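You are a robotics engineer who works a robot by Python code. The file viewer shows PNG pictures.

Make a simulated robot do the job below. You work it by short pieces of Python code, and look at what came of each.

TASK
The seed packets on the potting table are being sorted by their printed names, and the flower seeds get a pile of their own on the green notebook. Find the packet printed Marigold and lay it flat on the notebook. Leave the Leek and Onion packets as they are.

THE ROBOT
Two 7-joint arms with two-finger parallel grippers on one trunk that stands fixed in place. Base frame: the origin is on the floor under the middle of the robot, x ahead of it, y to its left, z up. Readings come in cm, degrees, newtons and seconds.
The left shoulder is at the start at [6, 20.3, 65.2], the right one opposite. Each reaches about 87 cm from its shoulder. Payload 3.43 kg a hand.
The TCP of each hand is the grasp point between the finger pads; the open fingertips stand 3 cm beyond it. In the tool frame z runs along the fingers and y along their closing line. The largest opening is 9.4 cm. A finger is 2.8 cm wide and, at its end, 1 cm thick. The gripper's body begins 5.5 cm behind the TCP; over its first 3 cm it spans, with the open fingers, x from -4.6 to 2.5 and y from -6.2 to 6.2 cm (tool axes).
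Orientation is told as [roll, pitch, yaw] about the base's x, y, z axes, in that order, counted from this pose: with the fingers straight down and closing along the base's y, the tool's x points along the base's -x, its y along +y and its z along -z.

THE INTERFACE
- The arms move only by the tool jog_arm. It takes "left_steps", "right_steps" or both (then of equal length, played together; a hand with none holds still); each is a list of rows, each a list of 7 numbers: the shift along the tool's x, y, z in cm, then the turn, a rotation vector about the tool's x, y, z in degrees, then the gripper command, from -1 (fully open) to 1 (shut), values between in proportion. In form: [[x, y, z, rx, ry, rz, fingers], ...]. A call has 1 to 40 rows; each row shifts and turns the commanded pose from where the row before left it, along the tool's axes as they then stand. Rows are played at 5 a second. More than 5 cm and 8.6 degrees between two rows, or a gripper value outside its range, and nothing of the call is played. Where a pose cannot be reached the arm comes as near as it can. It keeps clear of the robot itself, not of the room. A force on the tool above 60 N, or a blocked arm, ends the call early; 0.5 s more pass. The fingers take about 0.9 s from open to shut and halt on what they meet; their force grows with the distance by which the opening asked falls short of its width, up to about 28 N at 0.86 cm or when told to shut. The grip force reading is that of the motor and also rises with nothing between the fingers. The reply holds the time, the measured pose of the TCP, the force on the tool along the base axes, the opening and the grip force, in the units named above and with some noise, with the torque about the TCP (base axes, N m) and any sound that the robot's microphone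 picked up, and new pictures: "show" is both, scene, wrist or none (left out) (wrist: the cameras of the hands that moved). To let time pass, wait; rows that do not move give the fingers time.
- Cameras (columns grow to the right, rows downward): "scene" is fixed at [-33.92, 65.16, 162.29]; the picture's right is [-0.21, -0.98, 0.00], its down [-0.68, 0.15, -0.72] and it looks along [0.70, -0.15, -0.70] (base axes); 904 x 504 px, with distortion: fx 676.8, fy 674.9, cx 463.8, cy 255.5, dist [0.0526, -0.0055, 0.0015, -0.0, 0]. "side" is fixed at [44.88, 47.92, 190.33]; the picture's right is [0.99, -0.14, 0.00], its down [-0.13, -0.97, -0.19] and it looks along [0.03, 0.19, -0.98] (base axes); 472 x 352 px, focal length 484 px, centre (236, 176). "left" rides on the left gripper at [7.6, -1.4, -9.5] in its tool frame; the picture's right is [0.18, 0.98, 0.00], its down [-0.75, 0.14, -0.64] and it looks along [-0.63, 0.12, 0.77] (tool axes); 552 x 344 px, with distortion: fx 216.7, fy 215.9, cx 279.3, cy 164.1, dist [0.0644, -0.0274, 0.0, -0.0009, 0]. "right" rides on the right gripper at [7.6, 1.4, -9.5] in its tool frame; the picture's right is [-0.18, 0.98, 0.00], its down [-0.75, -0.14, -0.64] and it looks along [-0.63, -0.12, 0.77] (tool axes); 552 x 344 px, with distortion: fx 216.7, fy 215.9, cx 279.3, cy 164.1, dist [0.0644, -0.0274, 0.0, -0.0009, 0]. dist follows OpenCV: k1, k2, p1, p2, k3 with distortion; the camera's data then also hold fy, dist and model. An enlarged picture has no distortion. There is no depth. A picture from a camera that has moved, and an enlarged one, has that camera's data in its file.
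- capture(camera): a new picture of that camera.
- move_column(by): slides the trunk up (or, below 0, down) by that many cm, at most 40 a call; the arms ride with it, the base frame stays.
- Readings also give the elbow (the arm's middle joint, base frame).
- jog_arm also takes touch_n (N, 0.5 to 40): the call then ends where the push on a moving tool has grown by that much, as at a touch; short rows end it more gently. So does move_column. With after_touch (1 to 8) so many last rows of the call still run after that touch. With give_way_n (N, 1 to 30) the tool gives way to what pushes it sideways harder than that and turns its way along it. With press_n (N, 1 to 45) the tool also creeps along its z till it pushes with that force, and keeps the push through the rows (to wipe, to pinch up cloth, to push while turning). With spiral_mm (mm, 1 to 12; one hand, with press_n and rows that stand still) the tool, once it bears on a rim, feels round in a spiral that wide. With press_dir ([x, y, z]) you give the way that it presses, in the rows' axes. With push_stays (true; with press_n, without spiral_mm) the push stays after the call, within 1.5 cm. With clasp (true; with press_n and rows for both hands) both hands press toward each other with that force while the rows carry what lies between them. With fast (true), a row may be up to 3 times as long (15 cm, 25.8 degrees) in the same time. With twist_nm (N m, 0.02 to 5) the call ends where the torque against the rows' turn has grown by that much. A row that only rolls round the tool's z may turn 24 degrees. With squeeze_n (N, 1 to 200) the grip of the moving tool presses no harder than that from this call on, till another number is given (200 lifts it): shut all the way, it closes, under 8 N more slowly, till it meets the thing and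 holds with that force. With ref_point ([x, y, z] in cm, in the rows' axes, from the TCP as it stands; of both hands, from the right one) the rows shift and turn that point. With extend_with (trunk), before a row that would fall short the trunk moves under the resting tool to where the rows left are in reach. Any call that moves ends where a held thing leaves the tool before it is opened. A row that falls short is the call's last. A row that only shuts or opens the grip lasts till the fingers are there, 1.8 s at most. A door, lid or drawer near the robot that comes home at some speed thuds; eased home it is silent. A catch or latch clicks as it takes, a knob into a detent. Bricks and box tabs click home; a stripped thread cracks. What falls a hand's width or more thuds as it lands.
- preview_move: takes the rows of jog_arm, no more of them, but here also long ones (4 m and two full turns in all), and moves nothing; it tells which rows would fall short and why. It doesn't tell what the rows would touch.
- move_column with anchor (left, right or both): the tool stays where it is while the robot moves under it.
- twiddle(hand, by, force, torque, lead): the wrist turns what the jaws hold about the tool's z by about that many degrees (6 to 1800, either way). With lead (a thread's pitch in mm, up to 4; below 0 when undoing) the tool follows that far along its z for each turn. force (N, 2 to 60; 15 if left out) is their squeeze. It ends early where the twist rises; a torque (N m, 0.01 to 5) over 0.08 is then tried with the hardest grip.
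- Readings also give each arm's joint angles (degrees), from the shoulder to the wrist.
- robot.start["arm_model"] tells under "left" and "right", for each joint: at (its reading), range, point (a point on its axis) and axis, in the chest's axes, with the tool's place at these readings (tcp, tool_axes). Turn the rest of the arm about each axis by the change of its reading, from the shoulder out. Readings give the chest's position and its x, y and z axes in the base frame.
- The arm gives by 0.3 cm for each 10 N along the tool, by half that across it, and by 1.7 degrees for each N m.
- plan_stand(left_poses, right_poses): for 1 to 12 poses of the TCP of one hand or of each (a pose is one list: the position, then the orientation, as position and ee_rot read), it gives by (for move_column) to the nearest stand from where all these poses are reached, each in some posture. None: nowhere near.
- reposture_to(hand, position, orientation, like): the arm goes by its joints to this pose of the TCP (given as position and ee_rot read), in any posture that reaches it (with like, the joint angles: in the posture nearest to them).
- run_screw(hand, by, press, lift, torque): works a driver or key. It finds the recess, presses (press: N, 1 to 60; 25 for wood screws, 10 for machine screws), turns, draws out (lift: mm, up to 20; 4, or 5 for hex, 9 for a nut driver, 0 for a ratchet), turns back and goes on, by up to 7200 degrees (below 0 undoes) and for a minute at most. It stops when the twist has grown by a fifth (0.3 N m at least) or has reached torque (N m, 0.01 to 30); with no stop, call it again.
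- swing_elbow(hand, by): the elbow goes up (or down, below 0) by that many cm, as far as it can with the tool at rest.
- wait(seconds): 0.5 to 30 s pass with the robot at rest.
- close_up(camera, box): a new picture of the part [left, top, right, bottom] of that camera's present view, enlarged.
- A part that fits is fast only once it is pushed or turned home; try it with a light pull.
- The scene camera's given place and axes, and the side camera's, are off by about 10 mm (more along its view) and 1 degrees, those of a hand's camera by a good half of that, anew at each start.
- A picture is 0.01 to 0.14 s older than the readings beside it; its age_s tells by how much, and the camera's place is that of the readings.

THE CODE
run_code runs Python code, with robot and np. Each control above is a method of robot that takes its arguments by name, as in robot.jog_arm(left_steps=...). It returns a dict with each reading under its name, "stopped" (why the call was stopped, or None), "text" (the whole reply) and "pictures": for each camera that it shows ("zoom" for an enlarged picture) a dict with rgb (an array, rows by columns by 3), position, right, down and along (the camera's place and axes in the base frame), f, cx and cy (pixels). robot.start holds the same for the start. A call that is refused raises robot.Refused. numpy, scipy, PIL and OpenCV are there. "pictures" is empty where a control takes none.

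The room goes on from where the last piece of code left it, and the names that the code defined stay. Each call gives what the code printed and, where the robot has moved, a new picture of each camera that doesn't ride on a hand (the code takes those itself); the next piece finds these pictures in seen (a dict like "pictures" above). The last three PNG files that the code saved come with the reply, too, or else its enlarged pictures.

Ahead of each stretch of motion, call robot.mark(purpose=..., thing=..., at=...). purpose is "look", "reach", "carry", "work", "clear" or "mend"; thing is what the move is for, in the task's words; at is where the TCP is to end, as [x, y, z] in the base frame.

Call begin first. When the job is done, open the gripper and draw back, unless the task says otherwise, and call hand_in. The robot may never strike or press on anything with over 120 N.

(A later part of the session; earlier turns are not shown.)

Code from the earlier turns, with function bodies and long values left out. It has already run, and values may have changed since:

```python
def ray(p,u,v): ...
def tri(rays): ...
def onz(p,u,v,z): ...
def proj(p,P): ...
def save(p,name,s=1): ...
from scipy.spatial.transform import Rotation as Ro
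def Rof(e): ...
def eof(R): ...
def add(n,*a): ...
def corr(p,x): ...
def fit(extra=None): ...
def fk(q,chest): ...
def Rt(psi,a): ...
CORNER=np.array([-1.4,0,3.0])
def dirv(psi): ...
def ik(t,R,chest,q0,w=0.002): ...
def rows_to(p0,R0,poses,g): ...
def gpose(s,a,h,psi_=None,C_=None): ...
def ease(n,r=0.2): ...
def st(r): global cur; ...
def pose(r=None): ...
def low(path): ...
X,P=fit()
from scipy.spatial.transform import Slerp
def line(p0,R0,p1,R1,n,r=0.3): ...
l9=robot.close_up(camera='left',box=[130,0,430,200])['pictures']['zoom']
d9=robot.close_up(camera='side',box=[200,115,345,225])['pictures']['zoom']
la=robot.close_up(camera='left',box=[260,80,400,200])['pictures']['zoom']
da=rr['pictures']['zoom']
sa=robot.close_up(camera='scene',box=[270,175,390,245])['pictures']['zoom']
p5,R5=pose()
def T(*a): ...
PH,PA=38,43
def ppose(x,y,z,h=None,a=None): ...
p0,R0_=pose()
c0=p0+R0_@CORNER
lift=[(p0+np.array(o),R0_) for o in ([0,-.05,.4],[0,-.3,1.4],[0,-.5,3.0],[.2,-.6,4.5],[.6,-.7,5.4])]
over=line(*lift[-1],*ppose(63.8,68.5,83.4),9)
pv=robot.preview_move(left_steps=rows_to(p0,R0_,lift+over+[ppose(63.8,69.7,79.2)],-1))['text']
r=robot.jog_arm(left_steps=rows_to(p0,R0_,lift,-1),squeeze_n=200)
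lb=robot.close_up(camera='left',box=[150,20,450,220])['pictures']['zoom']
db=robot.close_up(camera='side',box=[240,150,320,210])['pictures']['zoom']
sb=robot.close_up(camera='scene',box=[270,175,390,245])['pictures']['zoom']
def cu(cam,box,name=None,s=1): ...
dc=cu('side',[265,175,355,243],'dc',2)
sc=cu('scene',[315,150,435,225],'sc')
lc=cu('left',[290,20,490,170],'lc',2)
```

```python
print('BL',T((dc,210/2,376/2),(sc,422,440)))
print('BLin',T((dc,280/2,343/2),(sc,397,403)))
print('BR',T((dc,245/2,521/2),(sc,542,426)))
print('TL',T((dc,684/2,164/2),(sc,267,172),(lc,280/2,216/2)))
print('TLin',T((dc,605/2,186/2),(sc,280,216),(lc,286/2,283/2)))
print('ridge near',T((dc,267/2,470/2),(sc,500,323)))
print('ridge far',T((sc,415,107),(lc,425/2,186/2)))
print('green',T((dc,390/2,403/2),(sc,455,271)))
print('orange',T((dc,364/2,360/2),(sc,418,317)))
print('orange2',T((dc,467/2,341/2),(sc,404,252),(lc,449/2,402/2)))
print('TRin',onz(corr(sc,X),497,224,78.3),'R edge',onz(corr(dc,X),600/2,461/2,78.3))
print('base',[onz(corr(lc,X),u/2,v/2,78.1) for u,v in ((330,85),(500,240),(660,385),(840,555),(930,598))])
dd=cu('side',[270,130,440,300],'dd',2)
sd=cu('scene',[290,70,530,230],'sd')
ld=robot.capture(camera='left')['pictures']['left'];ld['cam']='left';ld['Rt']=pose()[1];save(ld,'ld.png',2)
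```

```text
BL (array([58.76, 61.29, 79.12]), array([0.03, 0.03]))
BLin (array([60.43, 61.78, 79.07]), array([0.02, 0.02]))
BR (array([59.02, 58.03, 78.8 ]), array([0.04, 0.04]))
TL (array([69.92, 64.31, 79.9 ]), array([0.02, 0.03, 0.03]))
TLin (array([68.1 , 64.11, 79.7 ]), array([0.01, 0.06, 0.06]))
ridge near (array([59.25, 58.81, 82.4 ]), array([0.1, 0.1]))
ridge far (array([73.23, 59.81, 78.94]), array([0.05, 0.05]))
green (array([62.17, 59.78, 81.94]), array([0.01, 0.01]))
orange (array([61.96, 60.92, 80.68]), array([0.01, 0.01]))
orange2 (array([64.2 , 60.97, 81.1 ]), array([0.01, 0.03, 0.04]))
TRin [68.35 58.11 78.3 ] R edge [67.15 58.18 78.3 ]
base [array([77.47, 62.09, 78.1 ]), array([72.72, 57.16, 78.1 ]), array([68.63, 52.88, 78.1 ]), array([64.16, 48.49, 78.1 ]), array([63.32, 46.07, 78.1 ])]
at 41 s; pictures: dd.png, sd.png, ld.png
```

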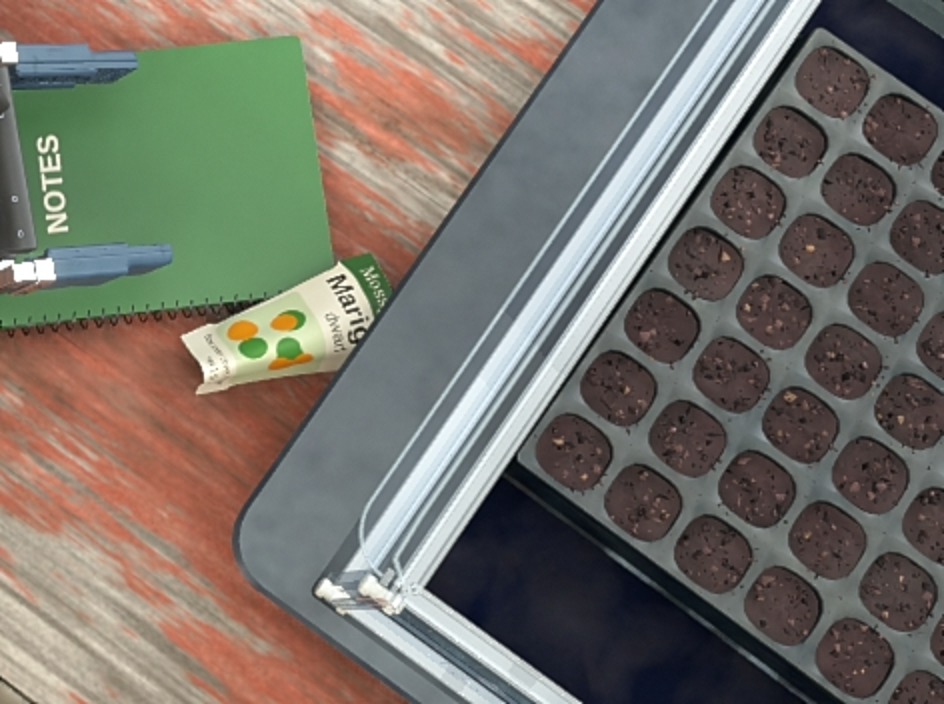

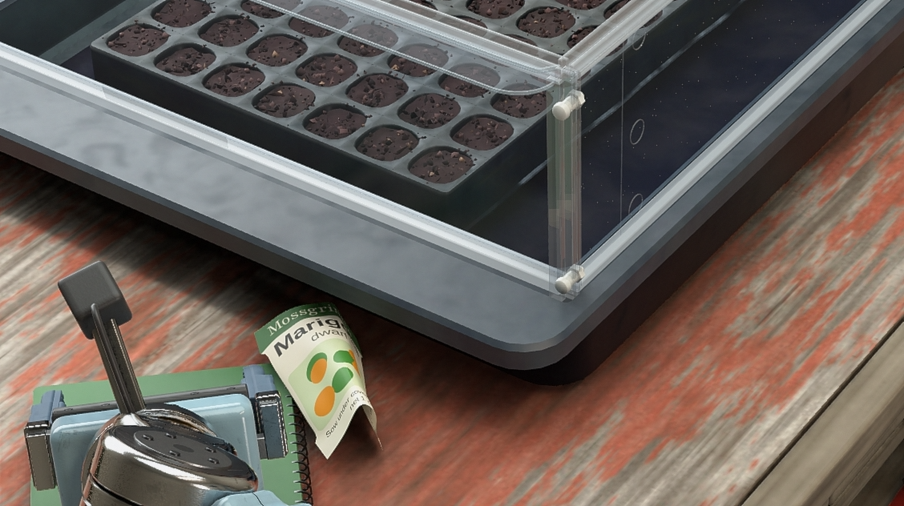

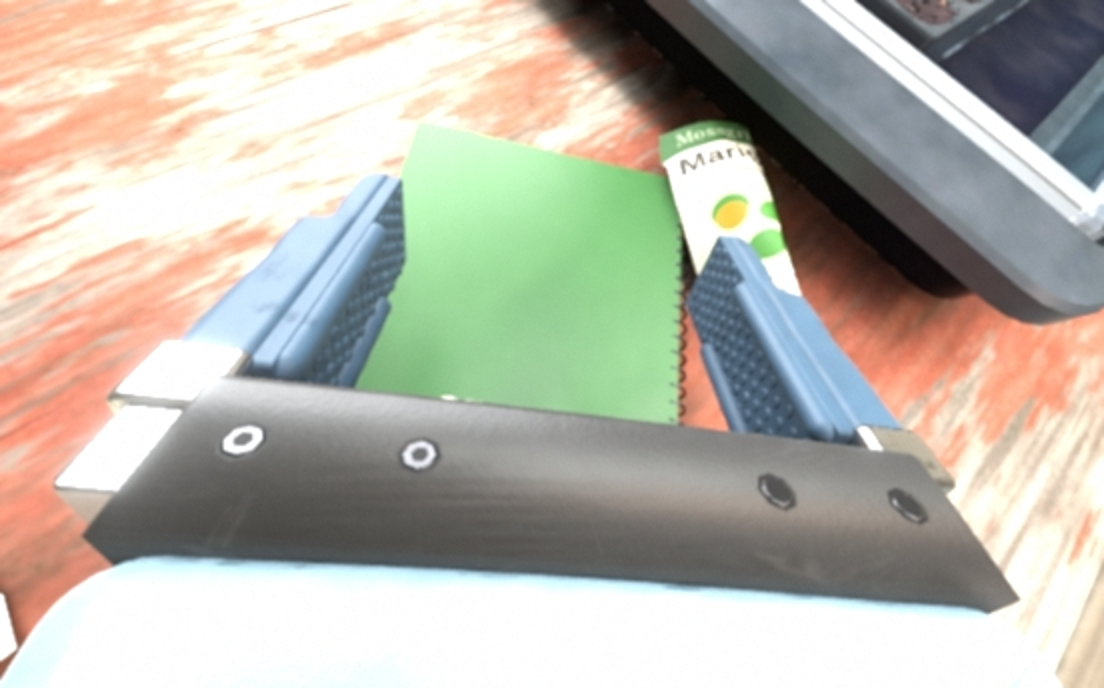

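```python
def plane(p,a,b):
    o,d1_=ray(corr(p,X),*a);_,d2_=ray(corr(p,X),*b);n=np.cross(d1_,d2_);return o,n/np.linalg.norm(n)
def hit(p,uv,pl):
    o,d=ray(corr(p,X),*uv);return o+d*((pl[0]-o)@pl[1])/(d@pl[1])
pl=plane(dd,(597/2,0),(247/2,503/2))
print('rim top edge',[hit(sd,uv,pl) for uv in ((0,135),(250,243),(490,347))])
print('rim low edge',[hit(sd,uv,pl) for uv in ((0,150),(250,260),(490,364))])
print('rim low edge l',[hit(lc,(u/2,v/2),pl) for u,v in ((346,0),(700,328),(1030,625))])
print('corner',onz(corr(dd,X),233/2,545/2,85),onz(corr(dd,X),260/2,592/2,85))
print('lid corner top',T((dd,385/2,597/2),(sd,570,100)),'low',T((dd,335/2,590/2),(sd,570,277)))
pl2=plane(dd,(718/2,0),(367/2,502/2));print('lid top edge',[hit(sd,uv,pl2) for uv in ((285,0),(480,85))])
```

```text
rim top edge [array([86.06, 77.98, 85.16]), array([72.05, 63.77, 84.97]), array([59.96, 51.5 , 84.78])]
rim low edge [array([86.46, 78.23, 83.82]), array([72.35, 63.9 , 83.53]), array([60.13, 51.51, 83.41])]
rim low edge l [array([72.65, 64.21, 83.53]), array([65.23, 56.67, 83.39]), array([59.41, 50.79, 83.41])]
corner [58.89 49.54 85.  ] [59.85 46.99 85.  ]
lid corner top (array([63.6 , 46.14, 97.91]), array([0.03, 0.03])) low (array([63.42, 46.39, 86.32]), array([0.17, 0.17]))
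lid top edge [array([ 72.9 ,  60.09, 100.11]), array([63.78, 50.89, 99.31])]
at 41 s; pictures: none, as the robot has not moved
```

```python
def gw(w): return float(1-2*w/9.4)
def hp(w): return np.array([[x,y,z] for x in(-1.4,1.4) for y,z in((-w/2-1,3),(w/2+1,3),(-w/2-1.6,0.3),(w/2+1.6,0.3))]+[[x,y,z] for x in(-4.6,2.5) for y in(-6.2,6.2) for z in(-5.5,-8.5)]+[[9.5,y,z] for y in(-3.5,.7) for z in(-8,-13)])
def rimgap(path,w):
    return min(((8.35-(Q[:,0]-Q[:,1]))/1.414).min() for Q in (hp(w)@R.T+p for p,R in path))
def run(path,g,**k):
    p0,R0_=pose();rows=rows_to(p0,R0_,path,g)
    pv=robot.preview_move(left_steps=rows)['text'];assert 'every row' in pv,pv
    r=robot.jog_arm(left_steps=rows,**k);st(r);p,R=pose();print('corner',p+R@CORNER);return r
G=ppose(61.4,59.5,80.0,8,30);pre=ppose(59.6,59.25,82.8,8,30)
path=line(*pose(),*pre,9)
print(rimgap(path+[G],5.5))
robot.mark(purpose='mend',thing='Marigold packet',at=[float(v) for v in G[0]])
run(path,[gw(w) for w in np.linspace(9,5.5,9)])
le=cu('left',[150,10,410,190],'le',2)
de=cu('side',[255,170,355,245],'de',2)
```

```text
0.723523803907185
stopped None {'clock': 43.1, 'left_position': [57.87, 58.83, 85.54], 'left_ee_rot': [-0.3, 60.2, -172.0], 'left_force': [-0.7, 0.1, 0.8], 'left_wrist_torque': [-0.03, -0.03, -0.03], 'left_width': 5.52, 'left_gripper_force': 0.1, 'left_joint angles': [43.2, 11.9, 9.3, 76.6, 26.6, 30.7, 126.0], 'left_elbow': [14.13, 37.92, 98.22], 'chest position': [0.12, 0.1, 69.26]}
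corner [59.76 59.11 82.83]
at 43 s; pictures: scene, side, le.png, de.png
```

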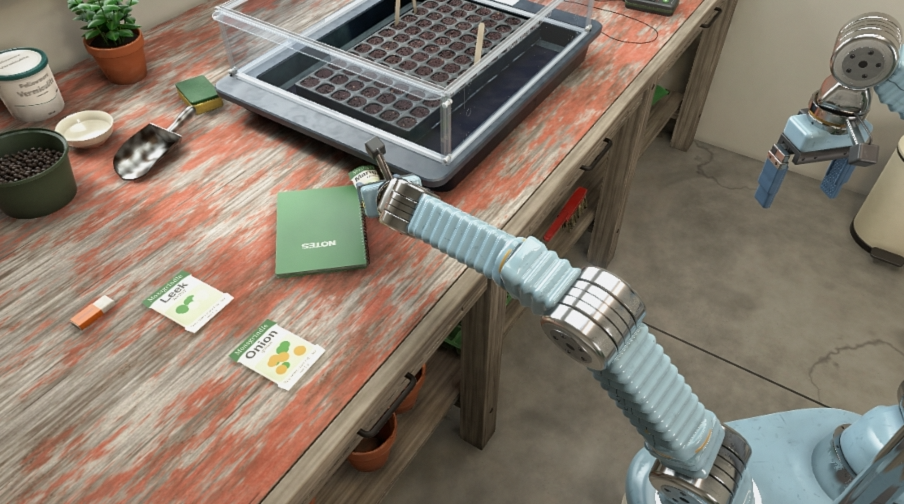

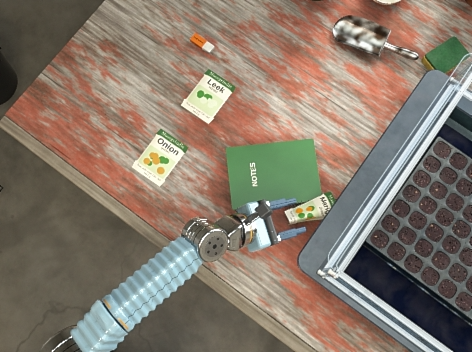

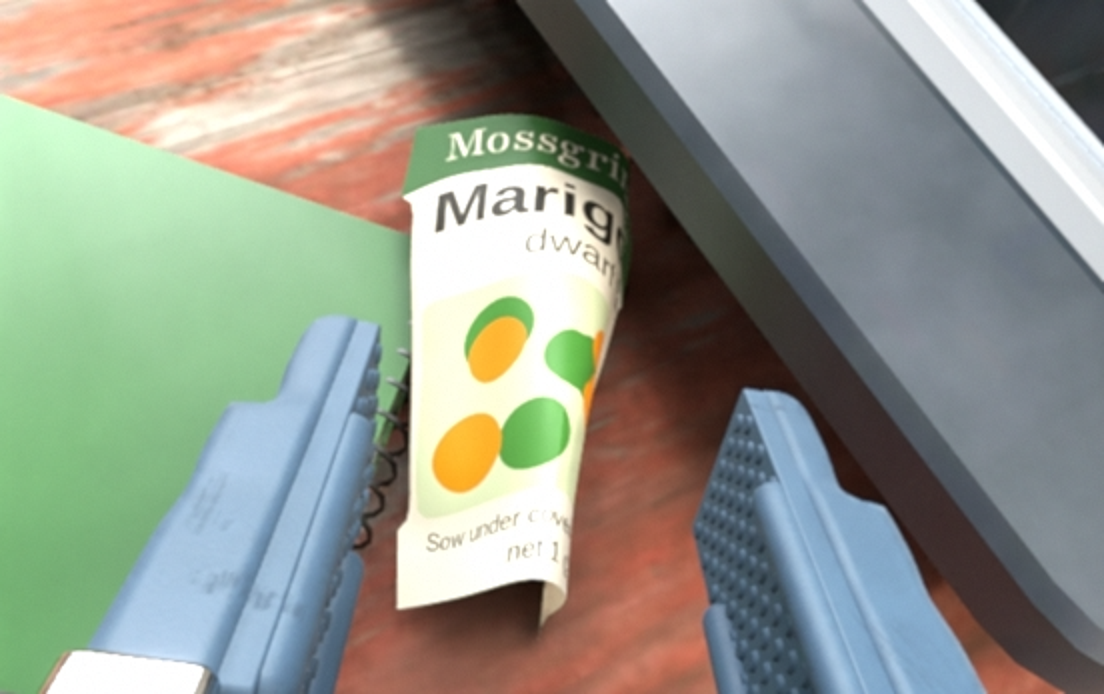

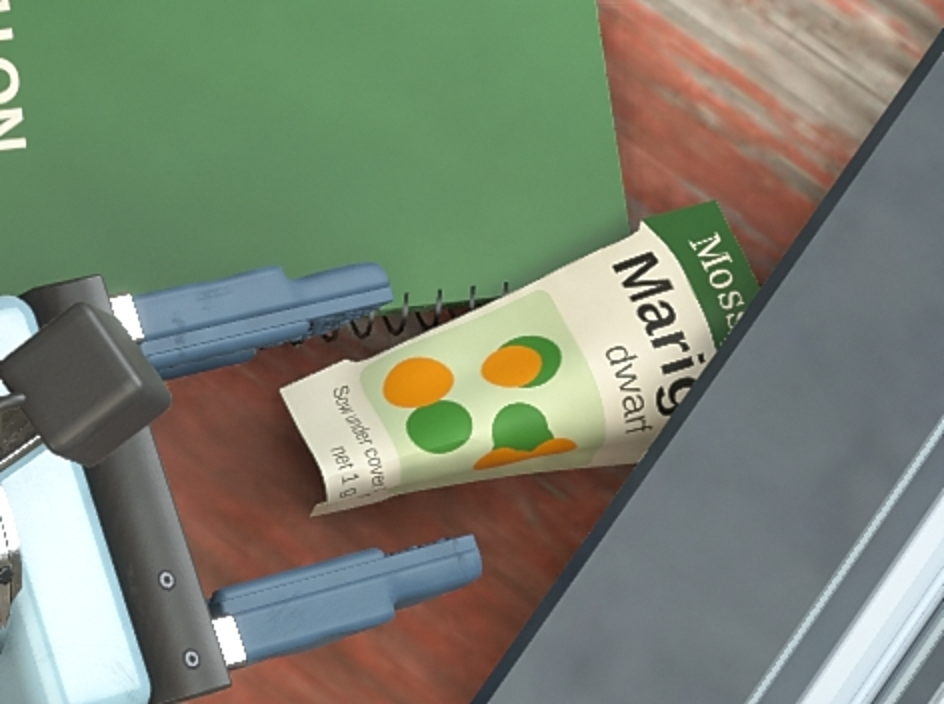

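```python
print('BL',T((de,279/2,389/2),(le,397/2,610/2)),'BR',T((de,310/2,516/2),(le,540/2,628/2)),'TL',T((de,716/2,200/2),(le,417/2,127/2)))
G=ppose(61.5,59.5,80.1,8,30)
run(line(*pose(),*G,6),gw(5.5))
r=robot.jog_arm(left_steps=[[0,0,0,0,0,0,gw(w)] for w in (3.2,1.7)]);st(r)
lf=cu('left',[150,10,410,190],'lf',2)
df=cu('side',[255,170,355,245],'df',2)
```

```text
BL (array([58.78, 61.36, 78.37]), array([0.04, 0.04])) BR (array([59.04, 58.19, 78.76]), array([0.14, 0.14])) TL (array([69.86, 64.14, 80.48]), array([0.05, 0.05]))
stopped None {'clock': 44.7, 'left_position': [59.83, 59.33, 82.84], 'left_ee_rot': [0.5, 59.8, -171.3], 'left_force': [-0.6, -0.2, 0.3], 'left_wrist_torque': [-0.02, 0.01, -0.01], 'left_width': 5.52, 'left_gripper_force': 0.2, 'left_joint angles': [43.0, 15.7, 9.5, 75.5, 27.4, 28.6, 124.6], 'left_elbow': [15.45, 38.94, 96.81], 'chest position': [0.14, 0.07, 69.29]}
corner [61.7  59.59 80.12]
stopped None {'clock': 45.8, 'left_position': [59.79, 59.48, 82.84], 'left_ee_rot': [0.7, 59.7, -171.2], 'left_force': [0.4, -1.0, 0.0], 'left_mean force': [-0.18, 0.03, -0.03], 'left_wrist_torque': [-0.01, 0.0, -0.03], 'left_width': 1.72, 'left_gripper_force': 0.0, 'left_joint angles': [43.0, 15.7, 9.5, 75.5, 27.4, 28.7, 124.7], 'left_elbow': [15.45, 38.94, 96.81], 'chest position': [0.14, 0.07, 69.29]}
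at 47 s; pictures: scene, side, lf.png, df.png
```

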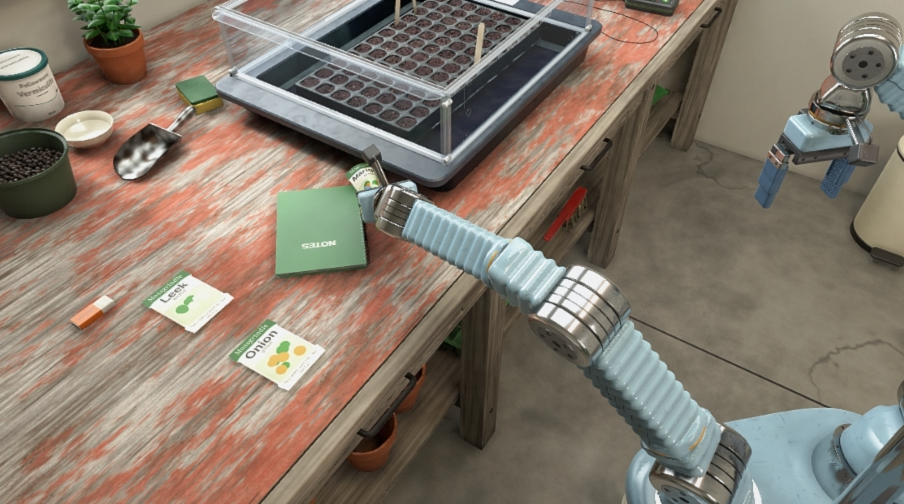

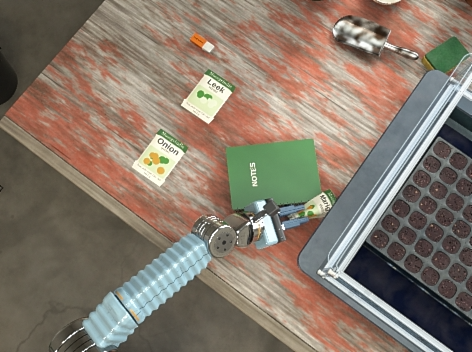

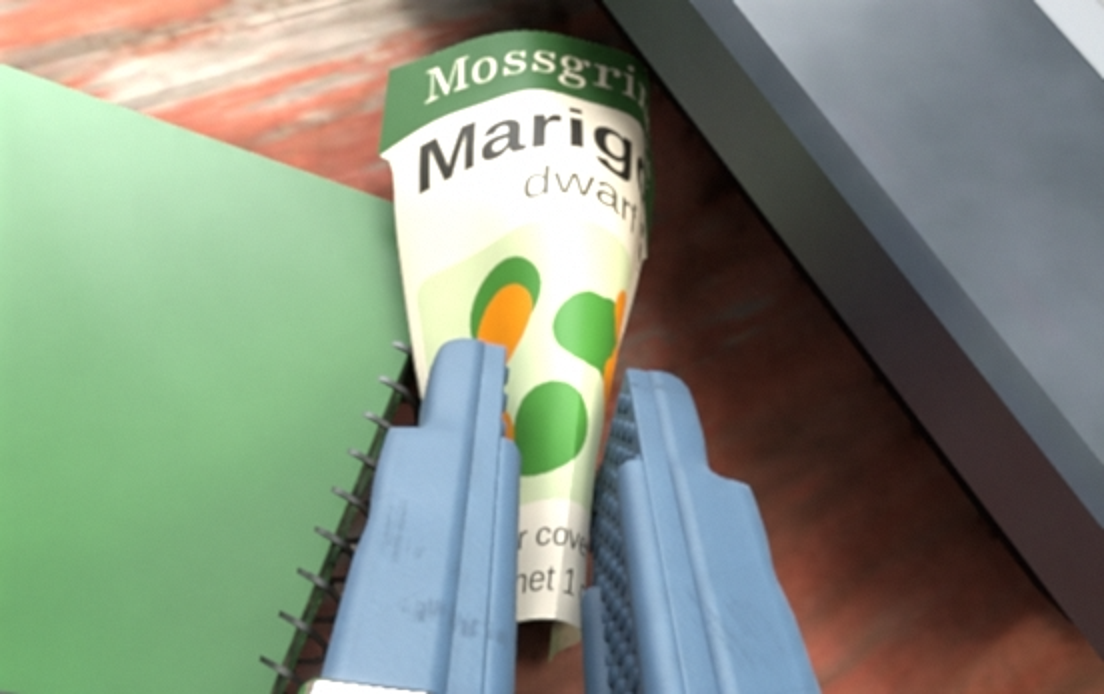

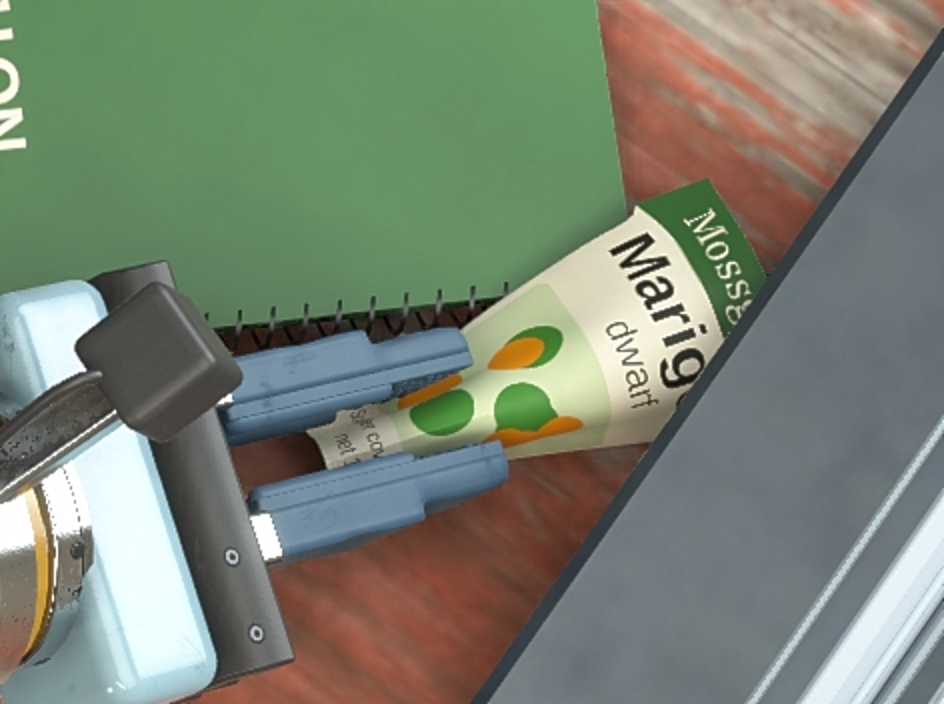

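```python
p0,R0_=pose()
te,Re=ppose(54.0,70.6,82.3,-5,30)
sl=Slerp([0,1],Ro.from_matrix([R0_,Re]))
def bez(B,sl,n,r=.3):
    out=[]
    for u in ease(n,r):
        u=min(u,1);out.append(((1-u)**3*B[0]+3*u*(1-u)**2*B[1]+3*u*u*(1-u)*B[2]+u**3*B[3],sl(u*u*(3-2*u)).as_matrix()))
    return out
cp=bez([p0,p0+[-4.5,0,3.2],te+[0,-5,1.0],te],sl,16)
far=R0_.T@(np.array([70.5,60,81.7])-p0);tr=R0_.T@(np.array([70.4,58.2,78.4])-p0);bl=R0_.T@(np.array([58.8,60.6,78.3])-p0)
for p,R in cp: print(p+R@far,p+R@tr,p+R@bl)
rows=[[0,0,0,0,0,0,gw(1.3)]]+rows_to(p0,R0_,cp,gw(1.3))
pv=robot.preview_move(left_steps=rows)['text'];assert 'every row' in pv,pv
robot.mark(purpose='mend',thing='Marigold packet',at=[float(v) for v in te])
r=robot.jog_arm(left_steps=rows[:7]);st(r)
lg=cu('left',[150,0,410,180],'lg',2)
dg=cu('side',[235,150,355,240],'dg',2)
```

```text
[70.37 60.   81.79] [70.27 58.2  78.49] [58.67 60.6  78.39]
[70.   60.02 82.04] [69.9  58.22 78.74] [58.3  60.63 78.64]
[69.4  60.08 82.44] [69.29 58.28 79.14] [57.71 60.73 79.04]
[68.59 60.25 82.92] [68.47 58.45 79.62] [56.9  61.01 79.52]
[67.61 60.59 83.44] [67.46 58.79 80.14] [55.94 61.56 80.04]
[66.64 61.1  83.87] [66.45 59.31 80.57] [55.   62.36 80.46]
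[65.76 61.75 84.19] [65.51 59.97 80.88] [54.16 63.35 80.77]
[64.96 62.54 84.39] [64.67 60.77 81.08] [53.42 64.49 80.96]
[64.27 63.44 84.49] [63.92 61.69 81.18] [52.79 65.75 81.06]
[63.68 64.46 84.5 ] [63.28 62.72 81.19] [52.27 67.09 81.06]
[63.21 65.57 84.43] [62.77 63.84 81.12] [51.87 68.48 80.99]
[62.89 66.69 84.29] [62.42 64.97 80.98] [51.61 69.81 80.85]
[62.74 67.6  84.15] [62.25 65.89 80.84] [51.49 70.83 80.71]
[62.68 68.28 84.03] [62.19 66.57 80.72] [51.44 71.54 80.58]
[62.66 68.69 83.95] [62.17 66.98 80.64] [51.43 71.97 80.5 ]
[62.66 68.83 83.92] [62.17 67.12 80.61] [51.43 72.11 80.48]
stopped None {'clock': 49.1, 'left_position': [55.74, 61.01, 85.06], 'left_ee_rot': [0.4, 59.9, -174.8], 'left_force': [-0.6, -0.1, -0.4], 'left_wrist_torque': [-0.03, 0.01, -0.01], 'left_width': 1.27, 'left_gripper_force': 1.5, 'left_joint angles': [49.3, 12.4, 10.7, 74.6, 33.8, 37.4, 116.6], 'left_elbow': [13.67, 38.71, 97.22], 'chest position': [0.13, 0.07, 69.29]}
at 49 s; pictures: scene, side, lg.png, dg.png
```

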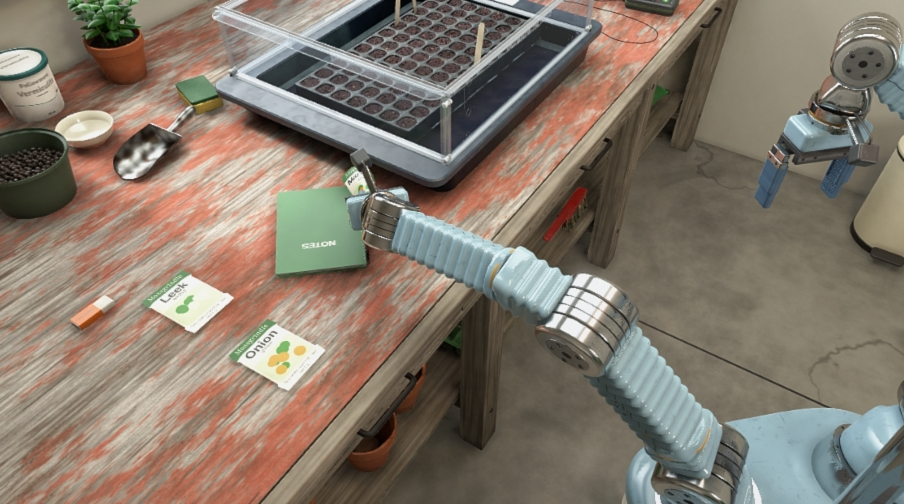

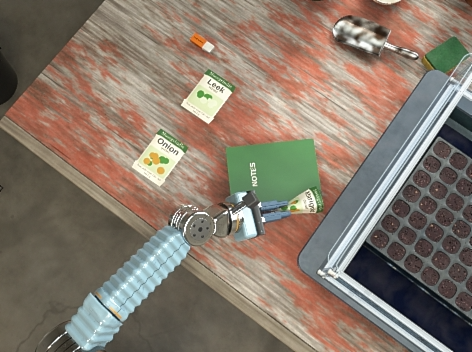

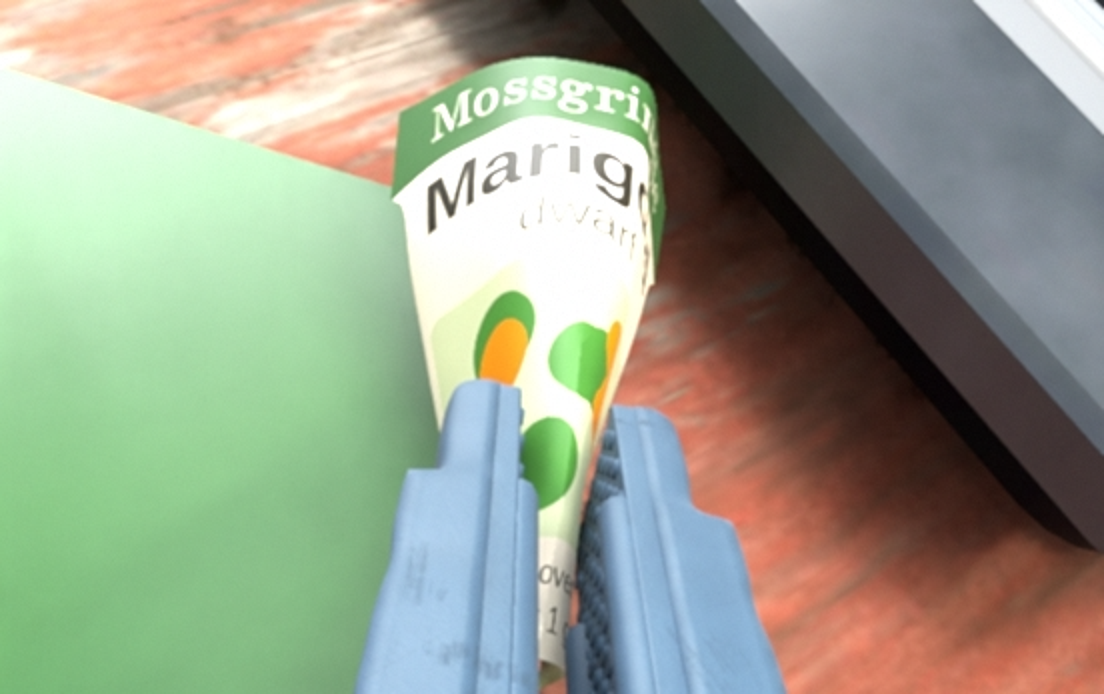

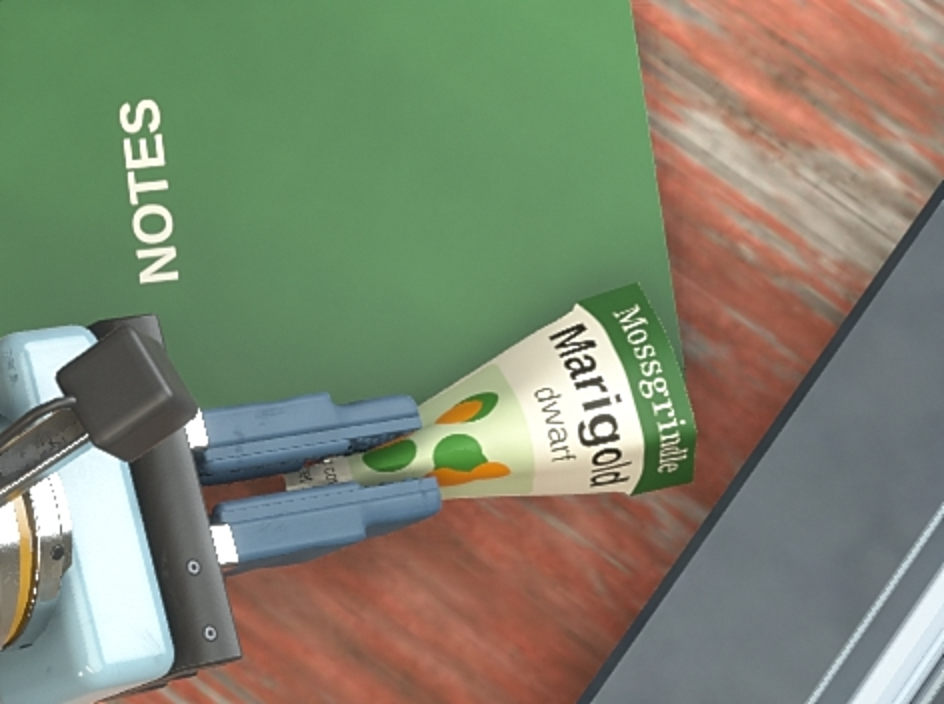

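```python
for z in (79,79.5,80,81,82):
    a=onz(corr(lb,X),662/2,538/2,z);b=onz(corr(lb,X),541/2,203/2,z);print(z,a,b,np.linalg.norm(a-b))
r=robot.jog_arm(left_steps=rows[7:]);st(r)
p,R=pose();print('corner',p+R@CORNER)
lh=cu('left',[150,10,410,190],'lh',2)
dh=cu('side',[220,135,320,210],'dh',2)
sh=cu('scene',[255,170,395,255],'sh')
```

```text
79 [57.09 63.85 79.  ] [68.09 67.91 79.  ] 11.717738459703941
79.5 [56.89 64.05 79.5 ] [67.59 68.   79.5 ] 11.4061610958477
80 [56.7  64.25 80.  ] [67.1 68.1 80. ] 11.094583731991452
81 [56.3  64.65 81.  ] [66.12 68.28 81.  ] 10.471429004278955
82 [55.9  65.06 82.  ] [65.14 68.47 82.  ] 9.848274276566448
stopped None {'clock': 51.4, 'left_position': [52.06, 70.72, 85.11], 'left_ee_rot': [-0.3, 60.2, 174.9], 'left_force': [0.1, -0.6, -1.0], 'left_wrist_torque': [-0.02, 0.0, -0.04], 'left_width': 1.26, 'left_gripper_force': 0.9, 'left_joint angles': [58.8, 29.6, 9.4, 40.7, 38.0, 66.2, 109.3], 'left_elbow': [16.96, 45.81, 89.74], 'chest position': [0.13, 0.09, 69.29]}
corner [53.96 70.57 82.4 ]
at 52 s; pictures: scene, side, lh.png, dh.png, sh.png
```

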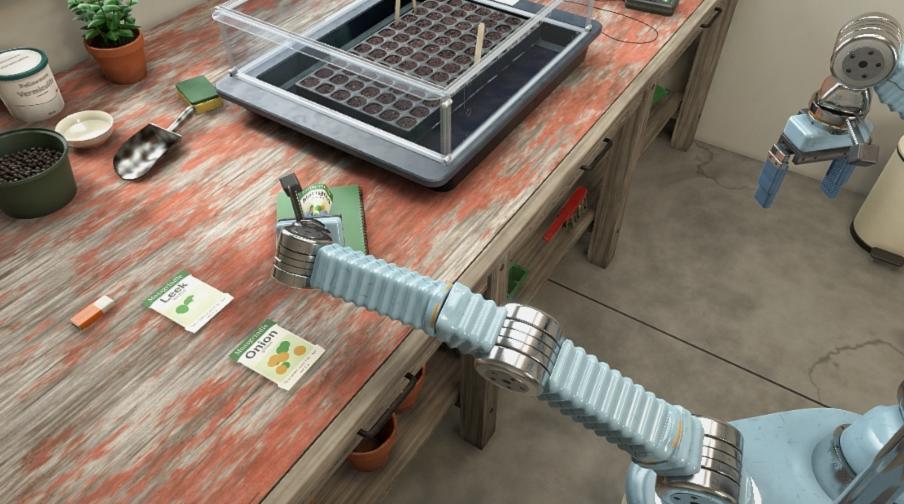

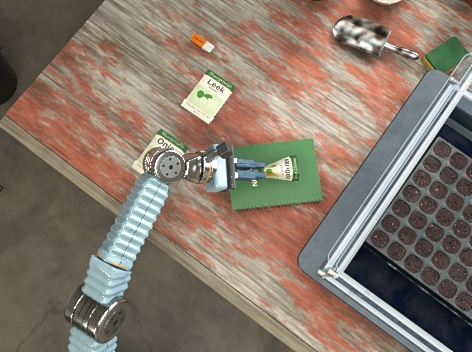

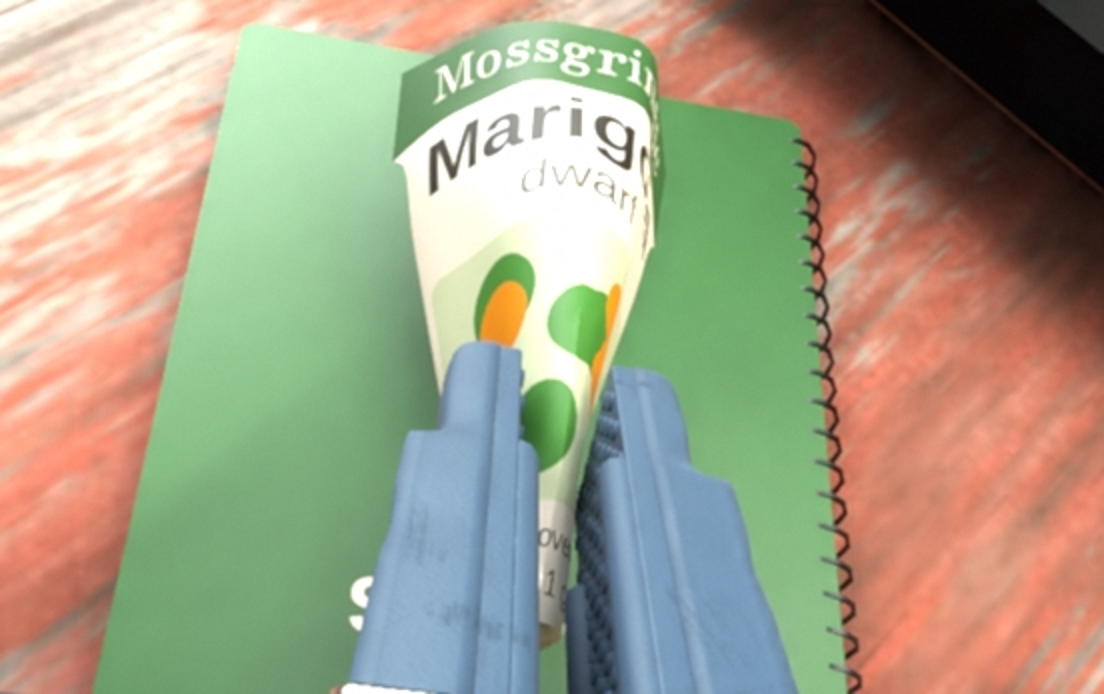

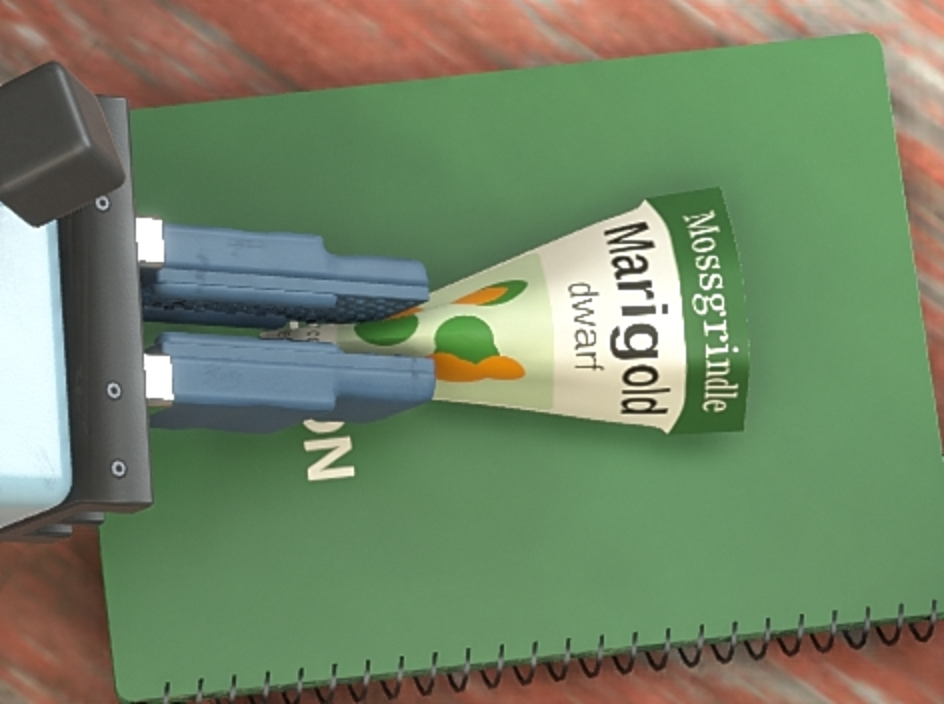

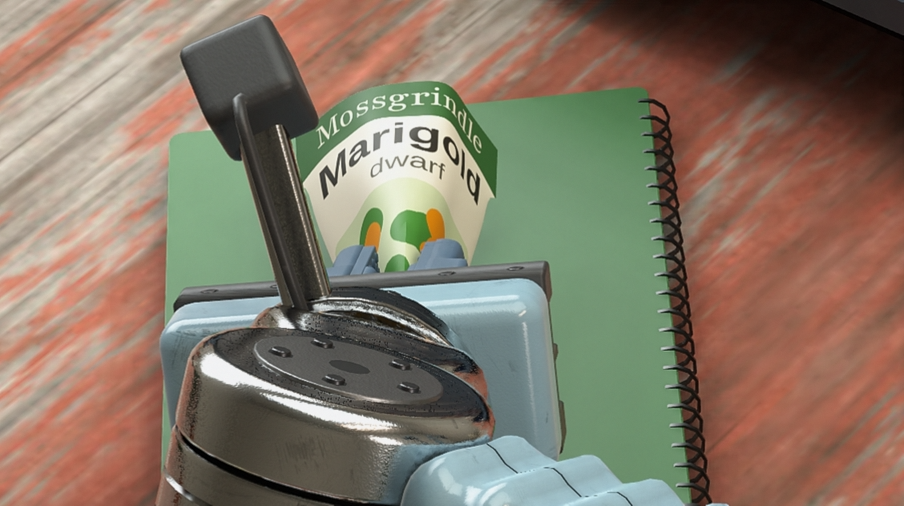

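```python
print('TL',T((dh,720/2,186/2),(lh,402/2,73/2)),'TLin',T((dh,645/2,199/2),(lh,394/2,162/2)),'TR',T((dh,744/2,431/2),(sh,497,151)),'TRin',T((dh,668/2,434/2),(sh,495,197)))
p0,R0_=pose()
run(line(p0,R0_,p0+[0,0,-1.4],R0_,4),gw(1.3))
r=robot.jog_arm(left_steps=[[0,0,0,0,0,0,gw(w)] for w in (2.0,2.8,3.8,5.0)]);st(r)
li=cu('left',[150,10,410,190],'li',2)
di=cu('side',[220,135,320,210],'di',2)
si=cu('scene',[255,170,395,255],'si')
```

```text
TL (array([63.16, 73.32, 82.65]), array([0.06, 0.06])) TLin (array([61.38, 73.38, 82.13]), array([0.05, 0.05])) TR (array([62.88, 67.42, 81.41]), array([0.01, 0.01])) TRin (array([61.07, 67.66, 81.15]), array([0.01, 0.01]))
stopped None {'clock': 53.1, 'left_position': [52.12, 70.66, 83.66], 'left_ee_rot': [-0.2, 60.3, 175.0], 'left_force': [0.2, 0.4, 0.2], 'left_wrist_torque': [0.04, -0.06, 0.03], 'left_width': 1.27, 'left_gripper_force': 0.2, 'left_joint angles': [59.6, 29.1, 9.9, 44.2, 39.1, 64.1, 107.0], 'left_elbow': [16.68, 45.97, 89.76], 'chest position': [0.13, 0.1, 69.3]}
corner [54.03 70.5  80.96]
stopped None {'clock': 55.0, 'left_position': [52.07, 70.66, 83.67], 'left_ee_rot': [-0.1, 60.0, 174.9], 'left_force': [0.1, 0.2, 0.1], 'left_mean force': [-0.01, -0.08, 0.01], 'left_wrist_torque': [-0.04, 0.02, 0.0], 'left_width': 4.97, 'left_gripper_force': 0.1, 'left_joint angles': [59.5, 29.1, 9.7, 44.1, 38.9, 64.2, 107.2], 'left_elbow': [16.82, 45.67, 90.31], 'chest position': [0.13, 0.1, 69.29]}
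at 55 s; pictures: scene, side, li.png, di.png, si.png
```

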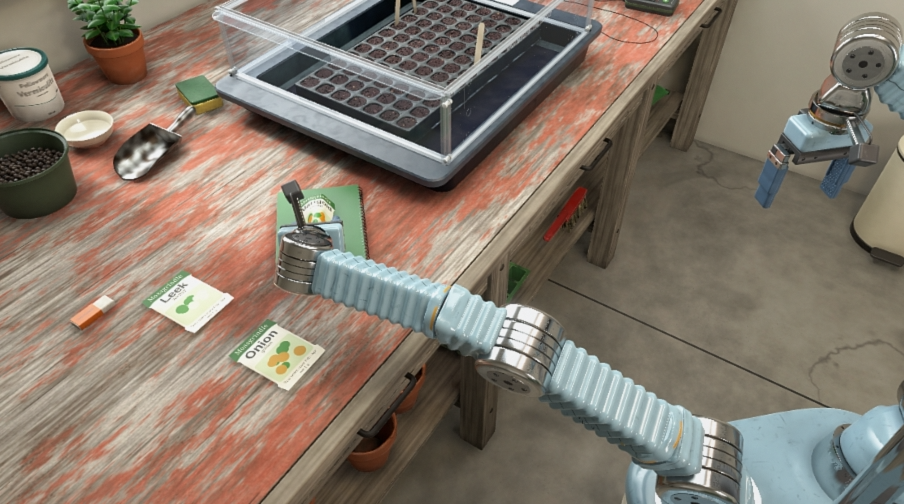

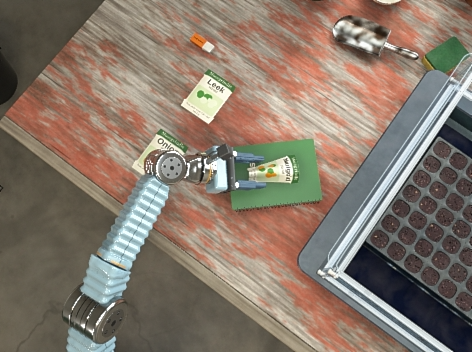

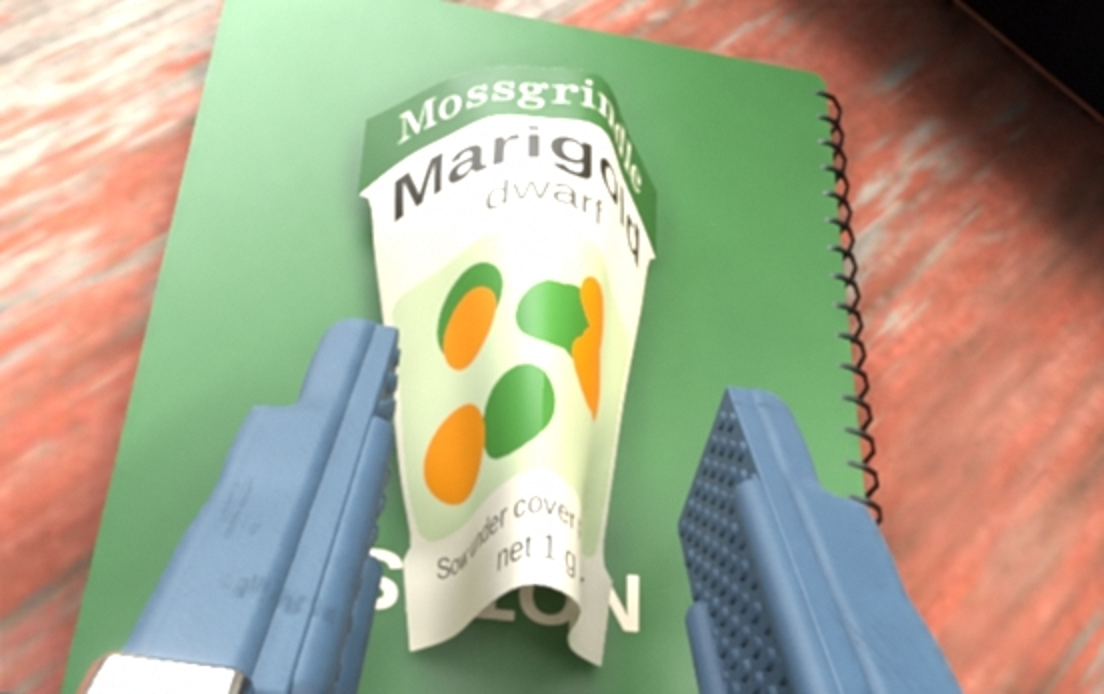

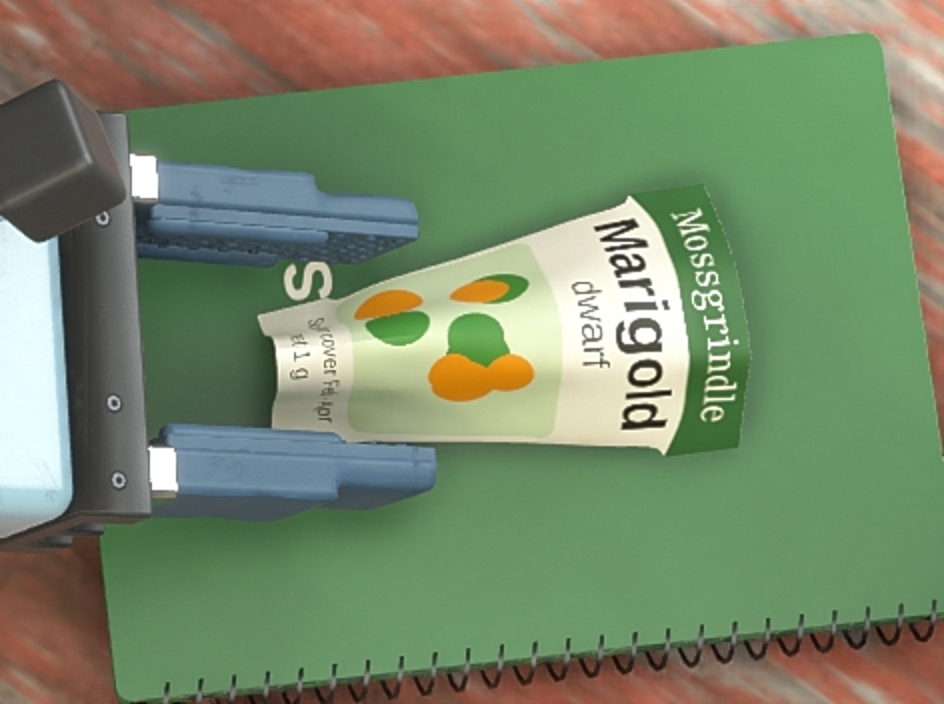

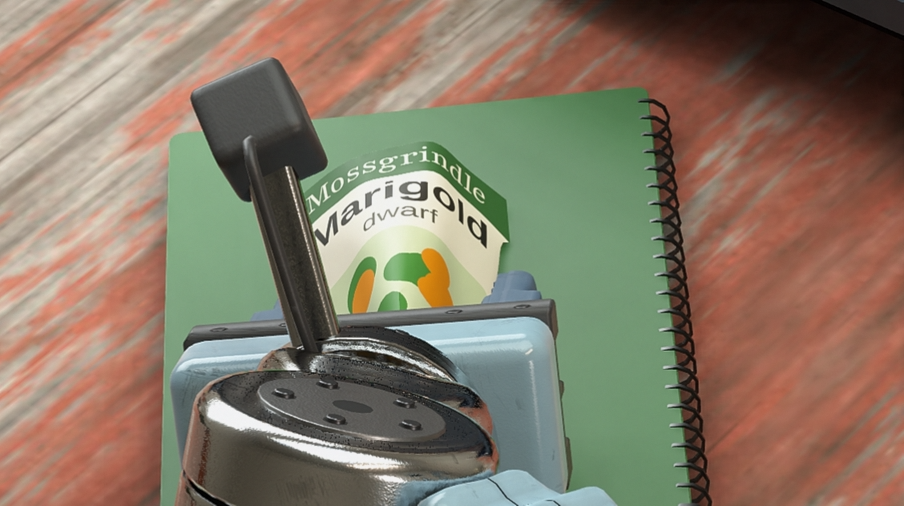

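```python
print('BL',T((di,257/2,317/2),(li,409/2,652/2)))
print('TL',T((di,704/2,184/2),(li,366/2,120/2)),'TLin',T((di,630/2,195/2),(li,360/2,194/2)))
print('TR',T((di,737/2,447/2),(si,506,201),(li,656/2,187/2)),'TRin',T((di,665/2,456/2),(si,509,241),(li,656/2,255/2)))
print('ridge far R',T((di,751/2,360/2),(li,598/2,71/2)),'ridge band R',T((di,690/2,365/2),(li,600/2,124/2)),'ridge band L',T((di,675/2,270/2),(li,490/2,116/2)))
print('ridge near',T((di,278/2,365/2),(li,540/2,586/2)),'BR',onz(corr(li,X),601/2,667/2,79.3))
print('green',T((di,398/2,328/2),(li,519/2,410/2)),'green2',T((di,475/2,338/2),(li,553/2,313/2)))
for x in (61.5,60.5,57,53):
    for h,a in ((0,30),(0,35),(10,38),(20,40),(30,42),(40,44)):
        print(x,h,a,[round(float(np.linalg.norm(p-20.5*R[:,2]-[6,20.33,69.4])),1) for p,R in (ppose(x,70.3,z,h,a) for z in (83.5,79.4))],end=' | ')
    print()
```

```text
BL (array([51.75, 72.53, 78.87]), array([0.03, 0.03]))
TL (array([63.24, 74.04, 79.81]), array([0.02, 0.02])) TLin (array([61.38, 74.05, 79.66]), array([0.01, 0.01]))
TR (array([63.  , 67.43, 79.28]), array([0.03, 0.02, 0.04])) TRin (array([61.2 , 67.48, 79.18]), array([0.03, 0.04, 0.04]))
ridge far R (array([63.38, 69.23, 81.58]), array([0.15, 0.15])) ridge band R (array([61.86, 69.27, 81.69]), array([0.12, 0.12])) ridge band L (array([61.87, 71.56, 81.59]), array([0.02, 0.02]))
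ridge near (array([51.93, 70.6 , 82.23]), array([0.09, 0.09])) BR [51.52 69.04 79.3 ]
green (array([54.88, 71.  , 82.41]), array([0.03, 0.03])) green2 (array([56.67, 70.46, 82.56]), array([0.04, 0.04]))
61.5 0 30 [67.2, 65.6] | 61.5 0 35 [68.5, 66.9] | 61.5 10 38 [67.3, 65.6] | 61.5 20 40 [66.5, 64.7] | 61.5 30 42 [66.2, 64.4] | 61.5 40 44 [66.6, 64.8] | 
60.5 0 30 [66.7, 65.1] | 60.5 0 35 [68.0, 66.4] | 60.5 10 38 [66.8, 65.0] | 60.5 20 40 [65.9, 64.1] | 60.5 30 42 [65.6, 63.8] | 60.5 40 44 [66.0, 64.1] | 
57 0 30 [64.9, 63.3] | 57 0 35 [66.2, 64.5] | 57 10 38 [64.9, 63.1] | 57 20 40 [63.9, 62.1] | 57 30 42 [63.5, 61.7] | 57 40 44 [63.8, 61.9] | 
53 0 30 [63.1, 61.4] | 53 0 35 [64.3, 62.6] | 53 10 38 [62.9, 61.1] | 53 20 40 [61.8, 59.9] | 53 30 42 [61.3, 59.4] | 53 40 44 [61.5, 59.5] |
at 55 s; pictures: none, as the robot has not moved
```

```python
PH,PA=20,40
p0,R0_=pose()
te,Re=ppose(60.6,70.4,83.0)
sl=Slerp([0,1],Ro.from_matrix([R0_,Re]))
cp=bez([p0,p0+[0.3,0,4.0],te+[-1.5,0,1.5],te],sl,13)
ws=[5,5,5,5,4.5,3.5,2.3,1.1,0,0,0,0,0]
for (p,R),w in zip(cp,ws): print(p+R@CORNER,w,round(float(np.linalg.norm(p-20.5*R[:,2]-[6,20.33,69.4])),1))
robot.mark(purpose='mend',thing='Marigold packet',at=[float(v) for v in ppose(60.6,70.4,79.8)[0]])
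run(cp,[min(gw(w),0.99) for w in ws])
dj=cu('side',[220,135,320,210],'dj',2)
lj=cu('left',[150,40,410,220],'lj',2)
```

```text
[53.98 70.5  81.12] 5 64.1
[54.06 70.5  81.59] 5 64.3
[54.29 70.5  82.27] 5 64.5
[54.78 70.5  83.02] 5 64.6
[55.53 70.5  83.6 ] 4.5 64.7
[56.41 70.49 83.94] 3.5 64.8
[57.35 70.47 84.07] 2.3 64.9
[58.29 70.45 84.02] 1.1 65.1
[59.19 70.43 83.81] 0 65.4
[59.89 70.41 83.51] 0 65.6
[60.32 70.4  83.24] 0 65.7
[60.53 70.4  83.06] 0 65.8
[60.6 70.4 83. ] 0 65.8
stopped None {'clock': 58.0, 'left_position': [59.4, 70.04, 85.95], 'left_ee_rot': [-0.1, 50.1, -160.5], 'left_force': [-1.0, -0.2, -0.6], 'left_wrist_torque': [0.04, -0.01, 0.03], 'left_width': 0.0, 'left_gripper_force': 22.3, 'left_joint angles': [36.4, 35.5, -9.4, 27.8, 15.0, 58.3, 148.6], 'left_elbow': [23.84, 42.39, 88.74], 'chest position': [0.15, 0.09, 69.29]}
corner [60.72 70.51 82.95]
at 58 s; pictures: scene, side, dj.png, lj.png
```

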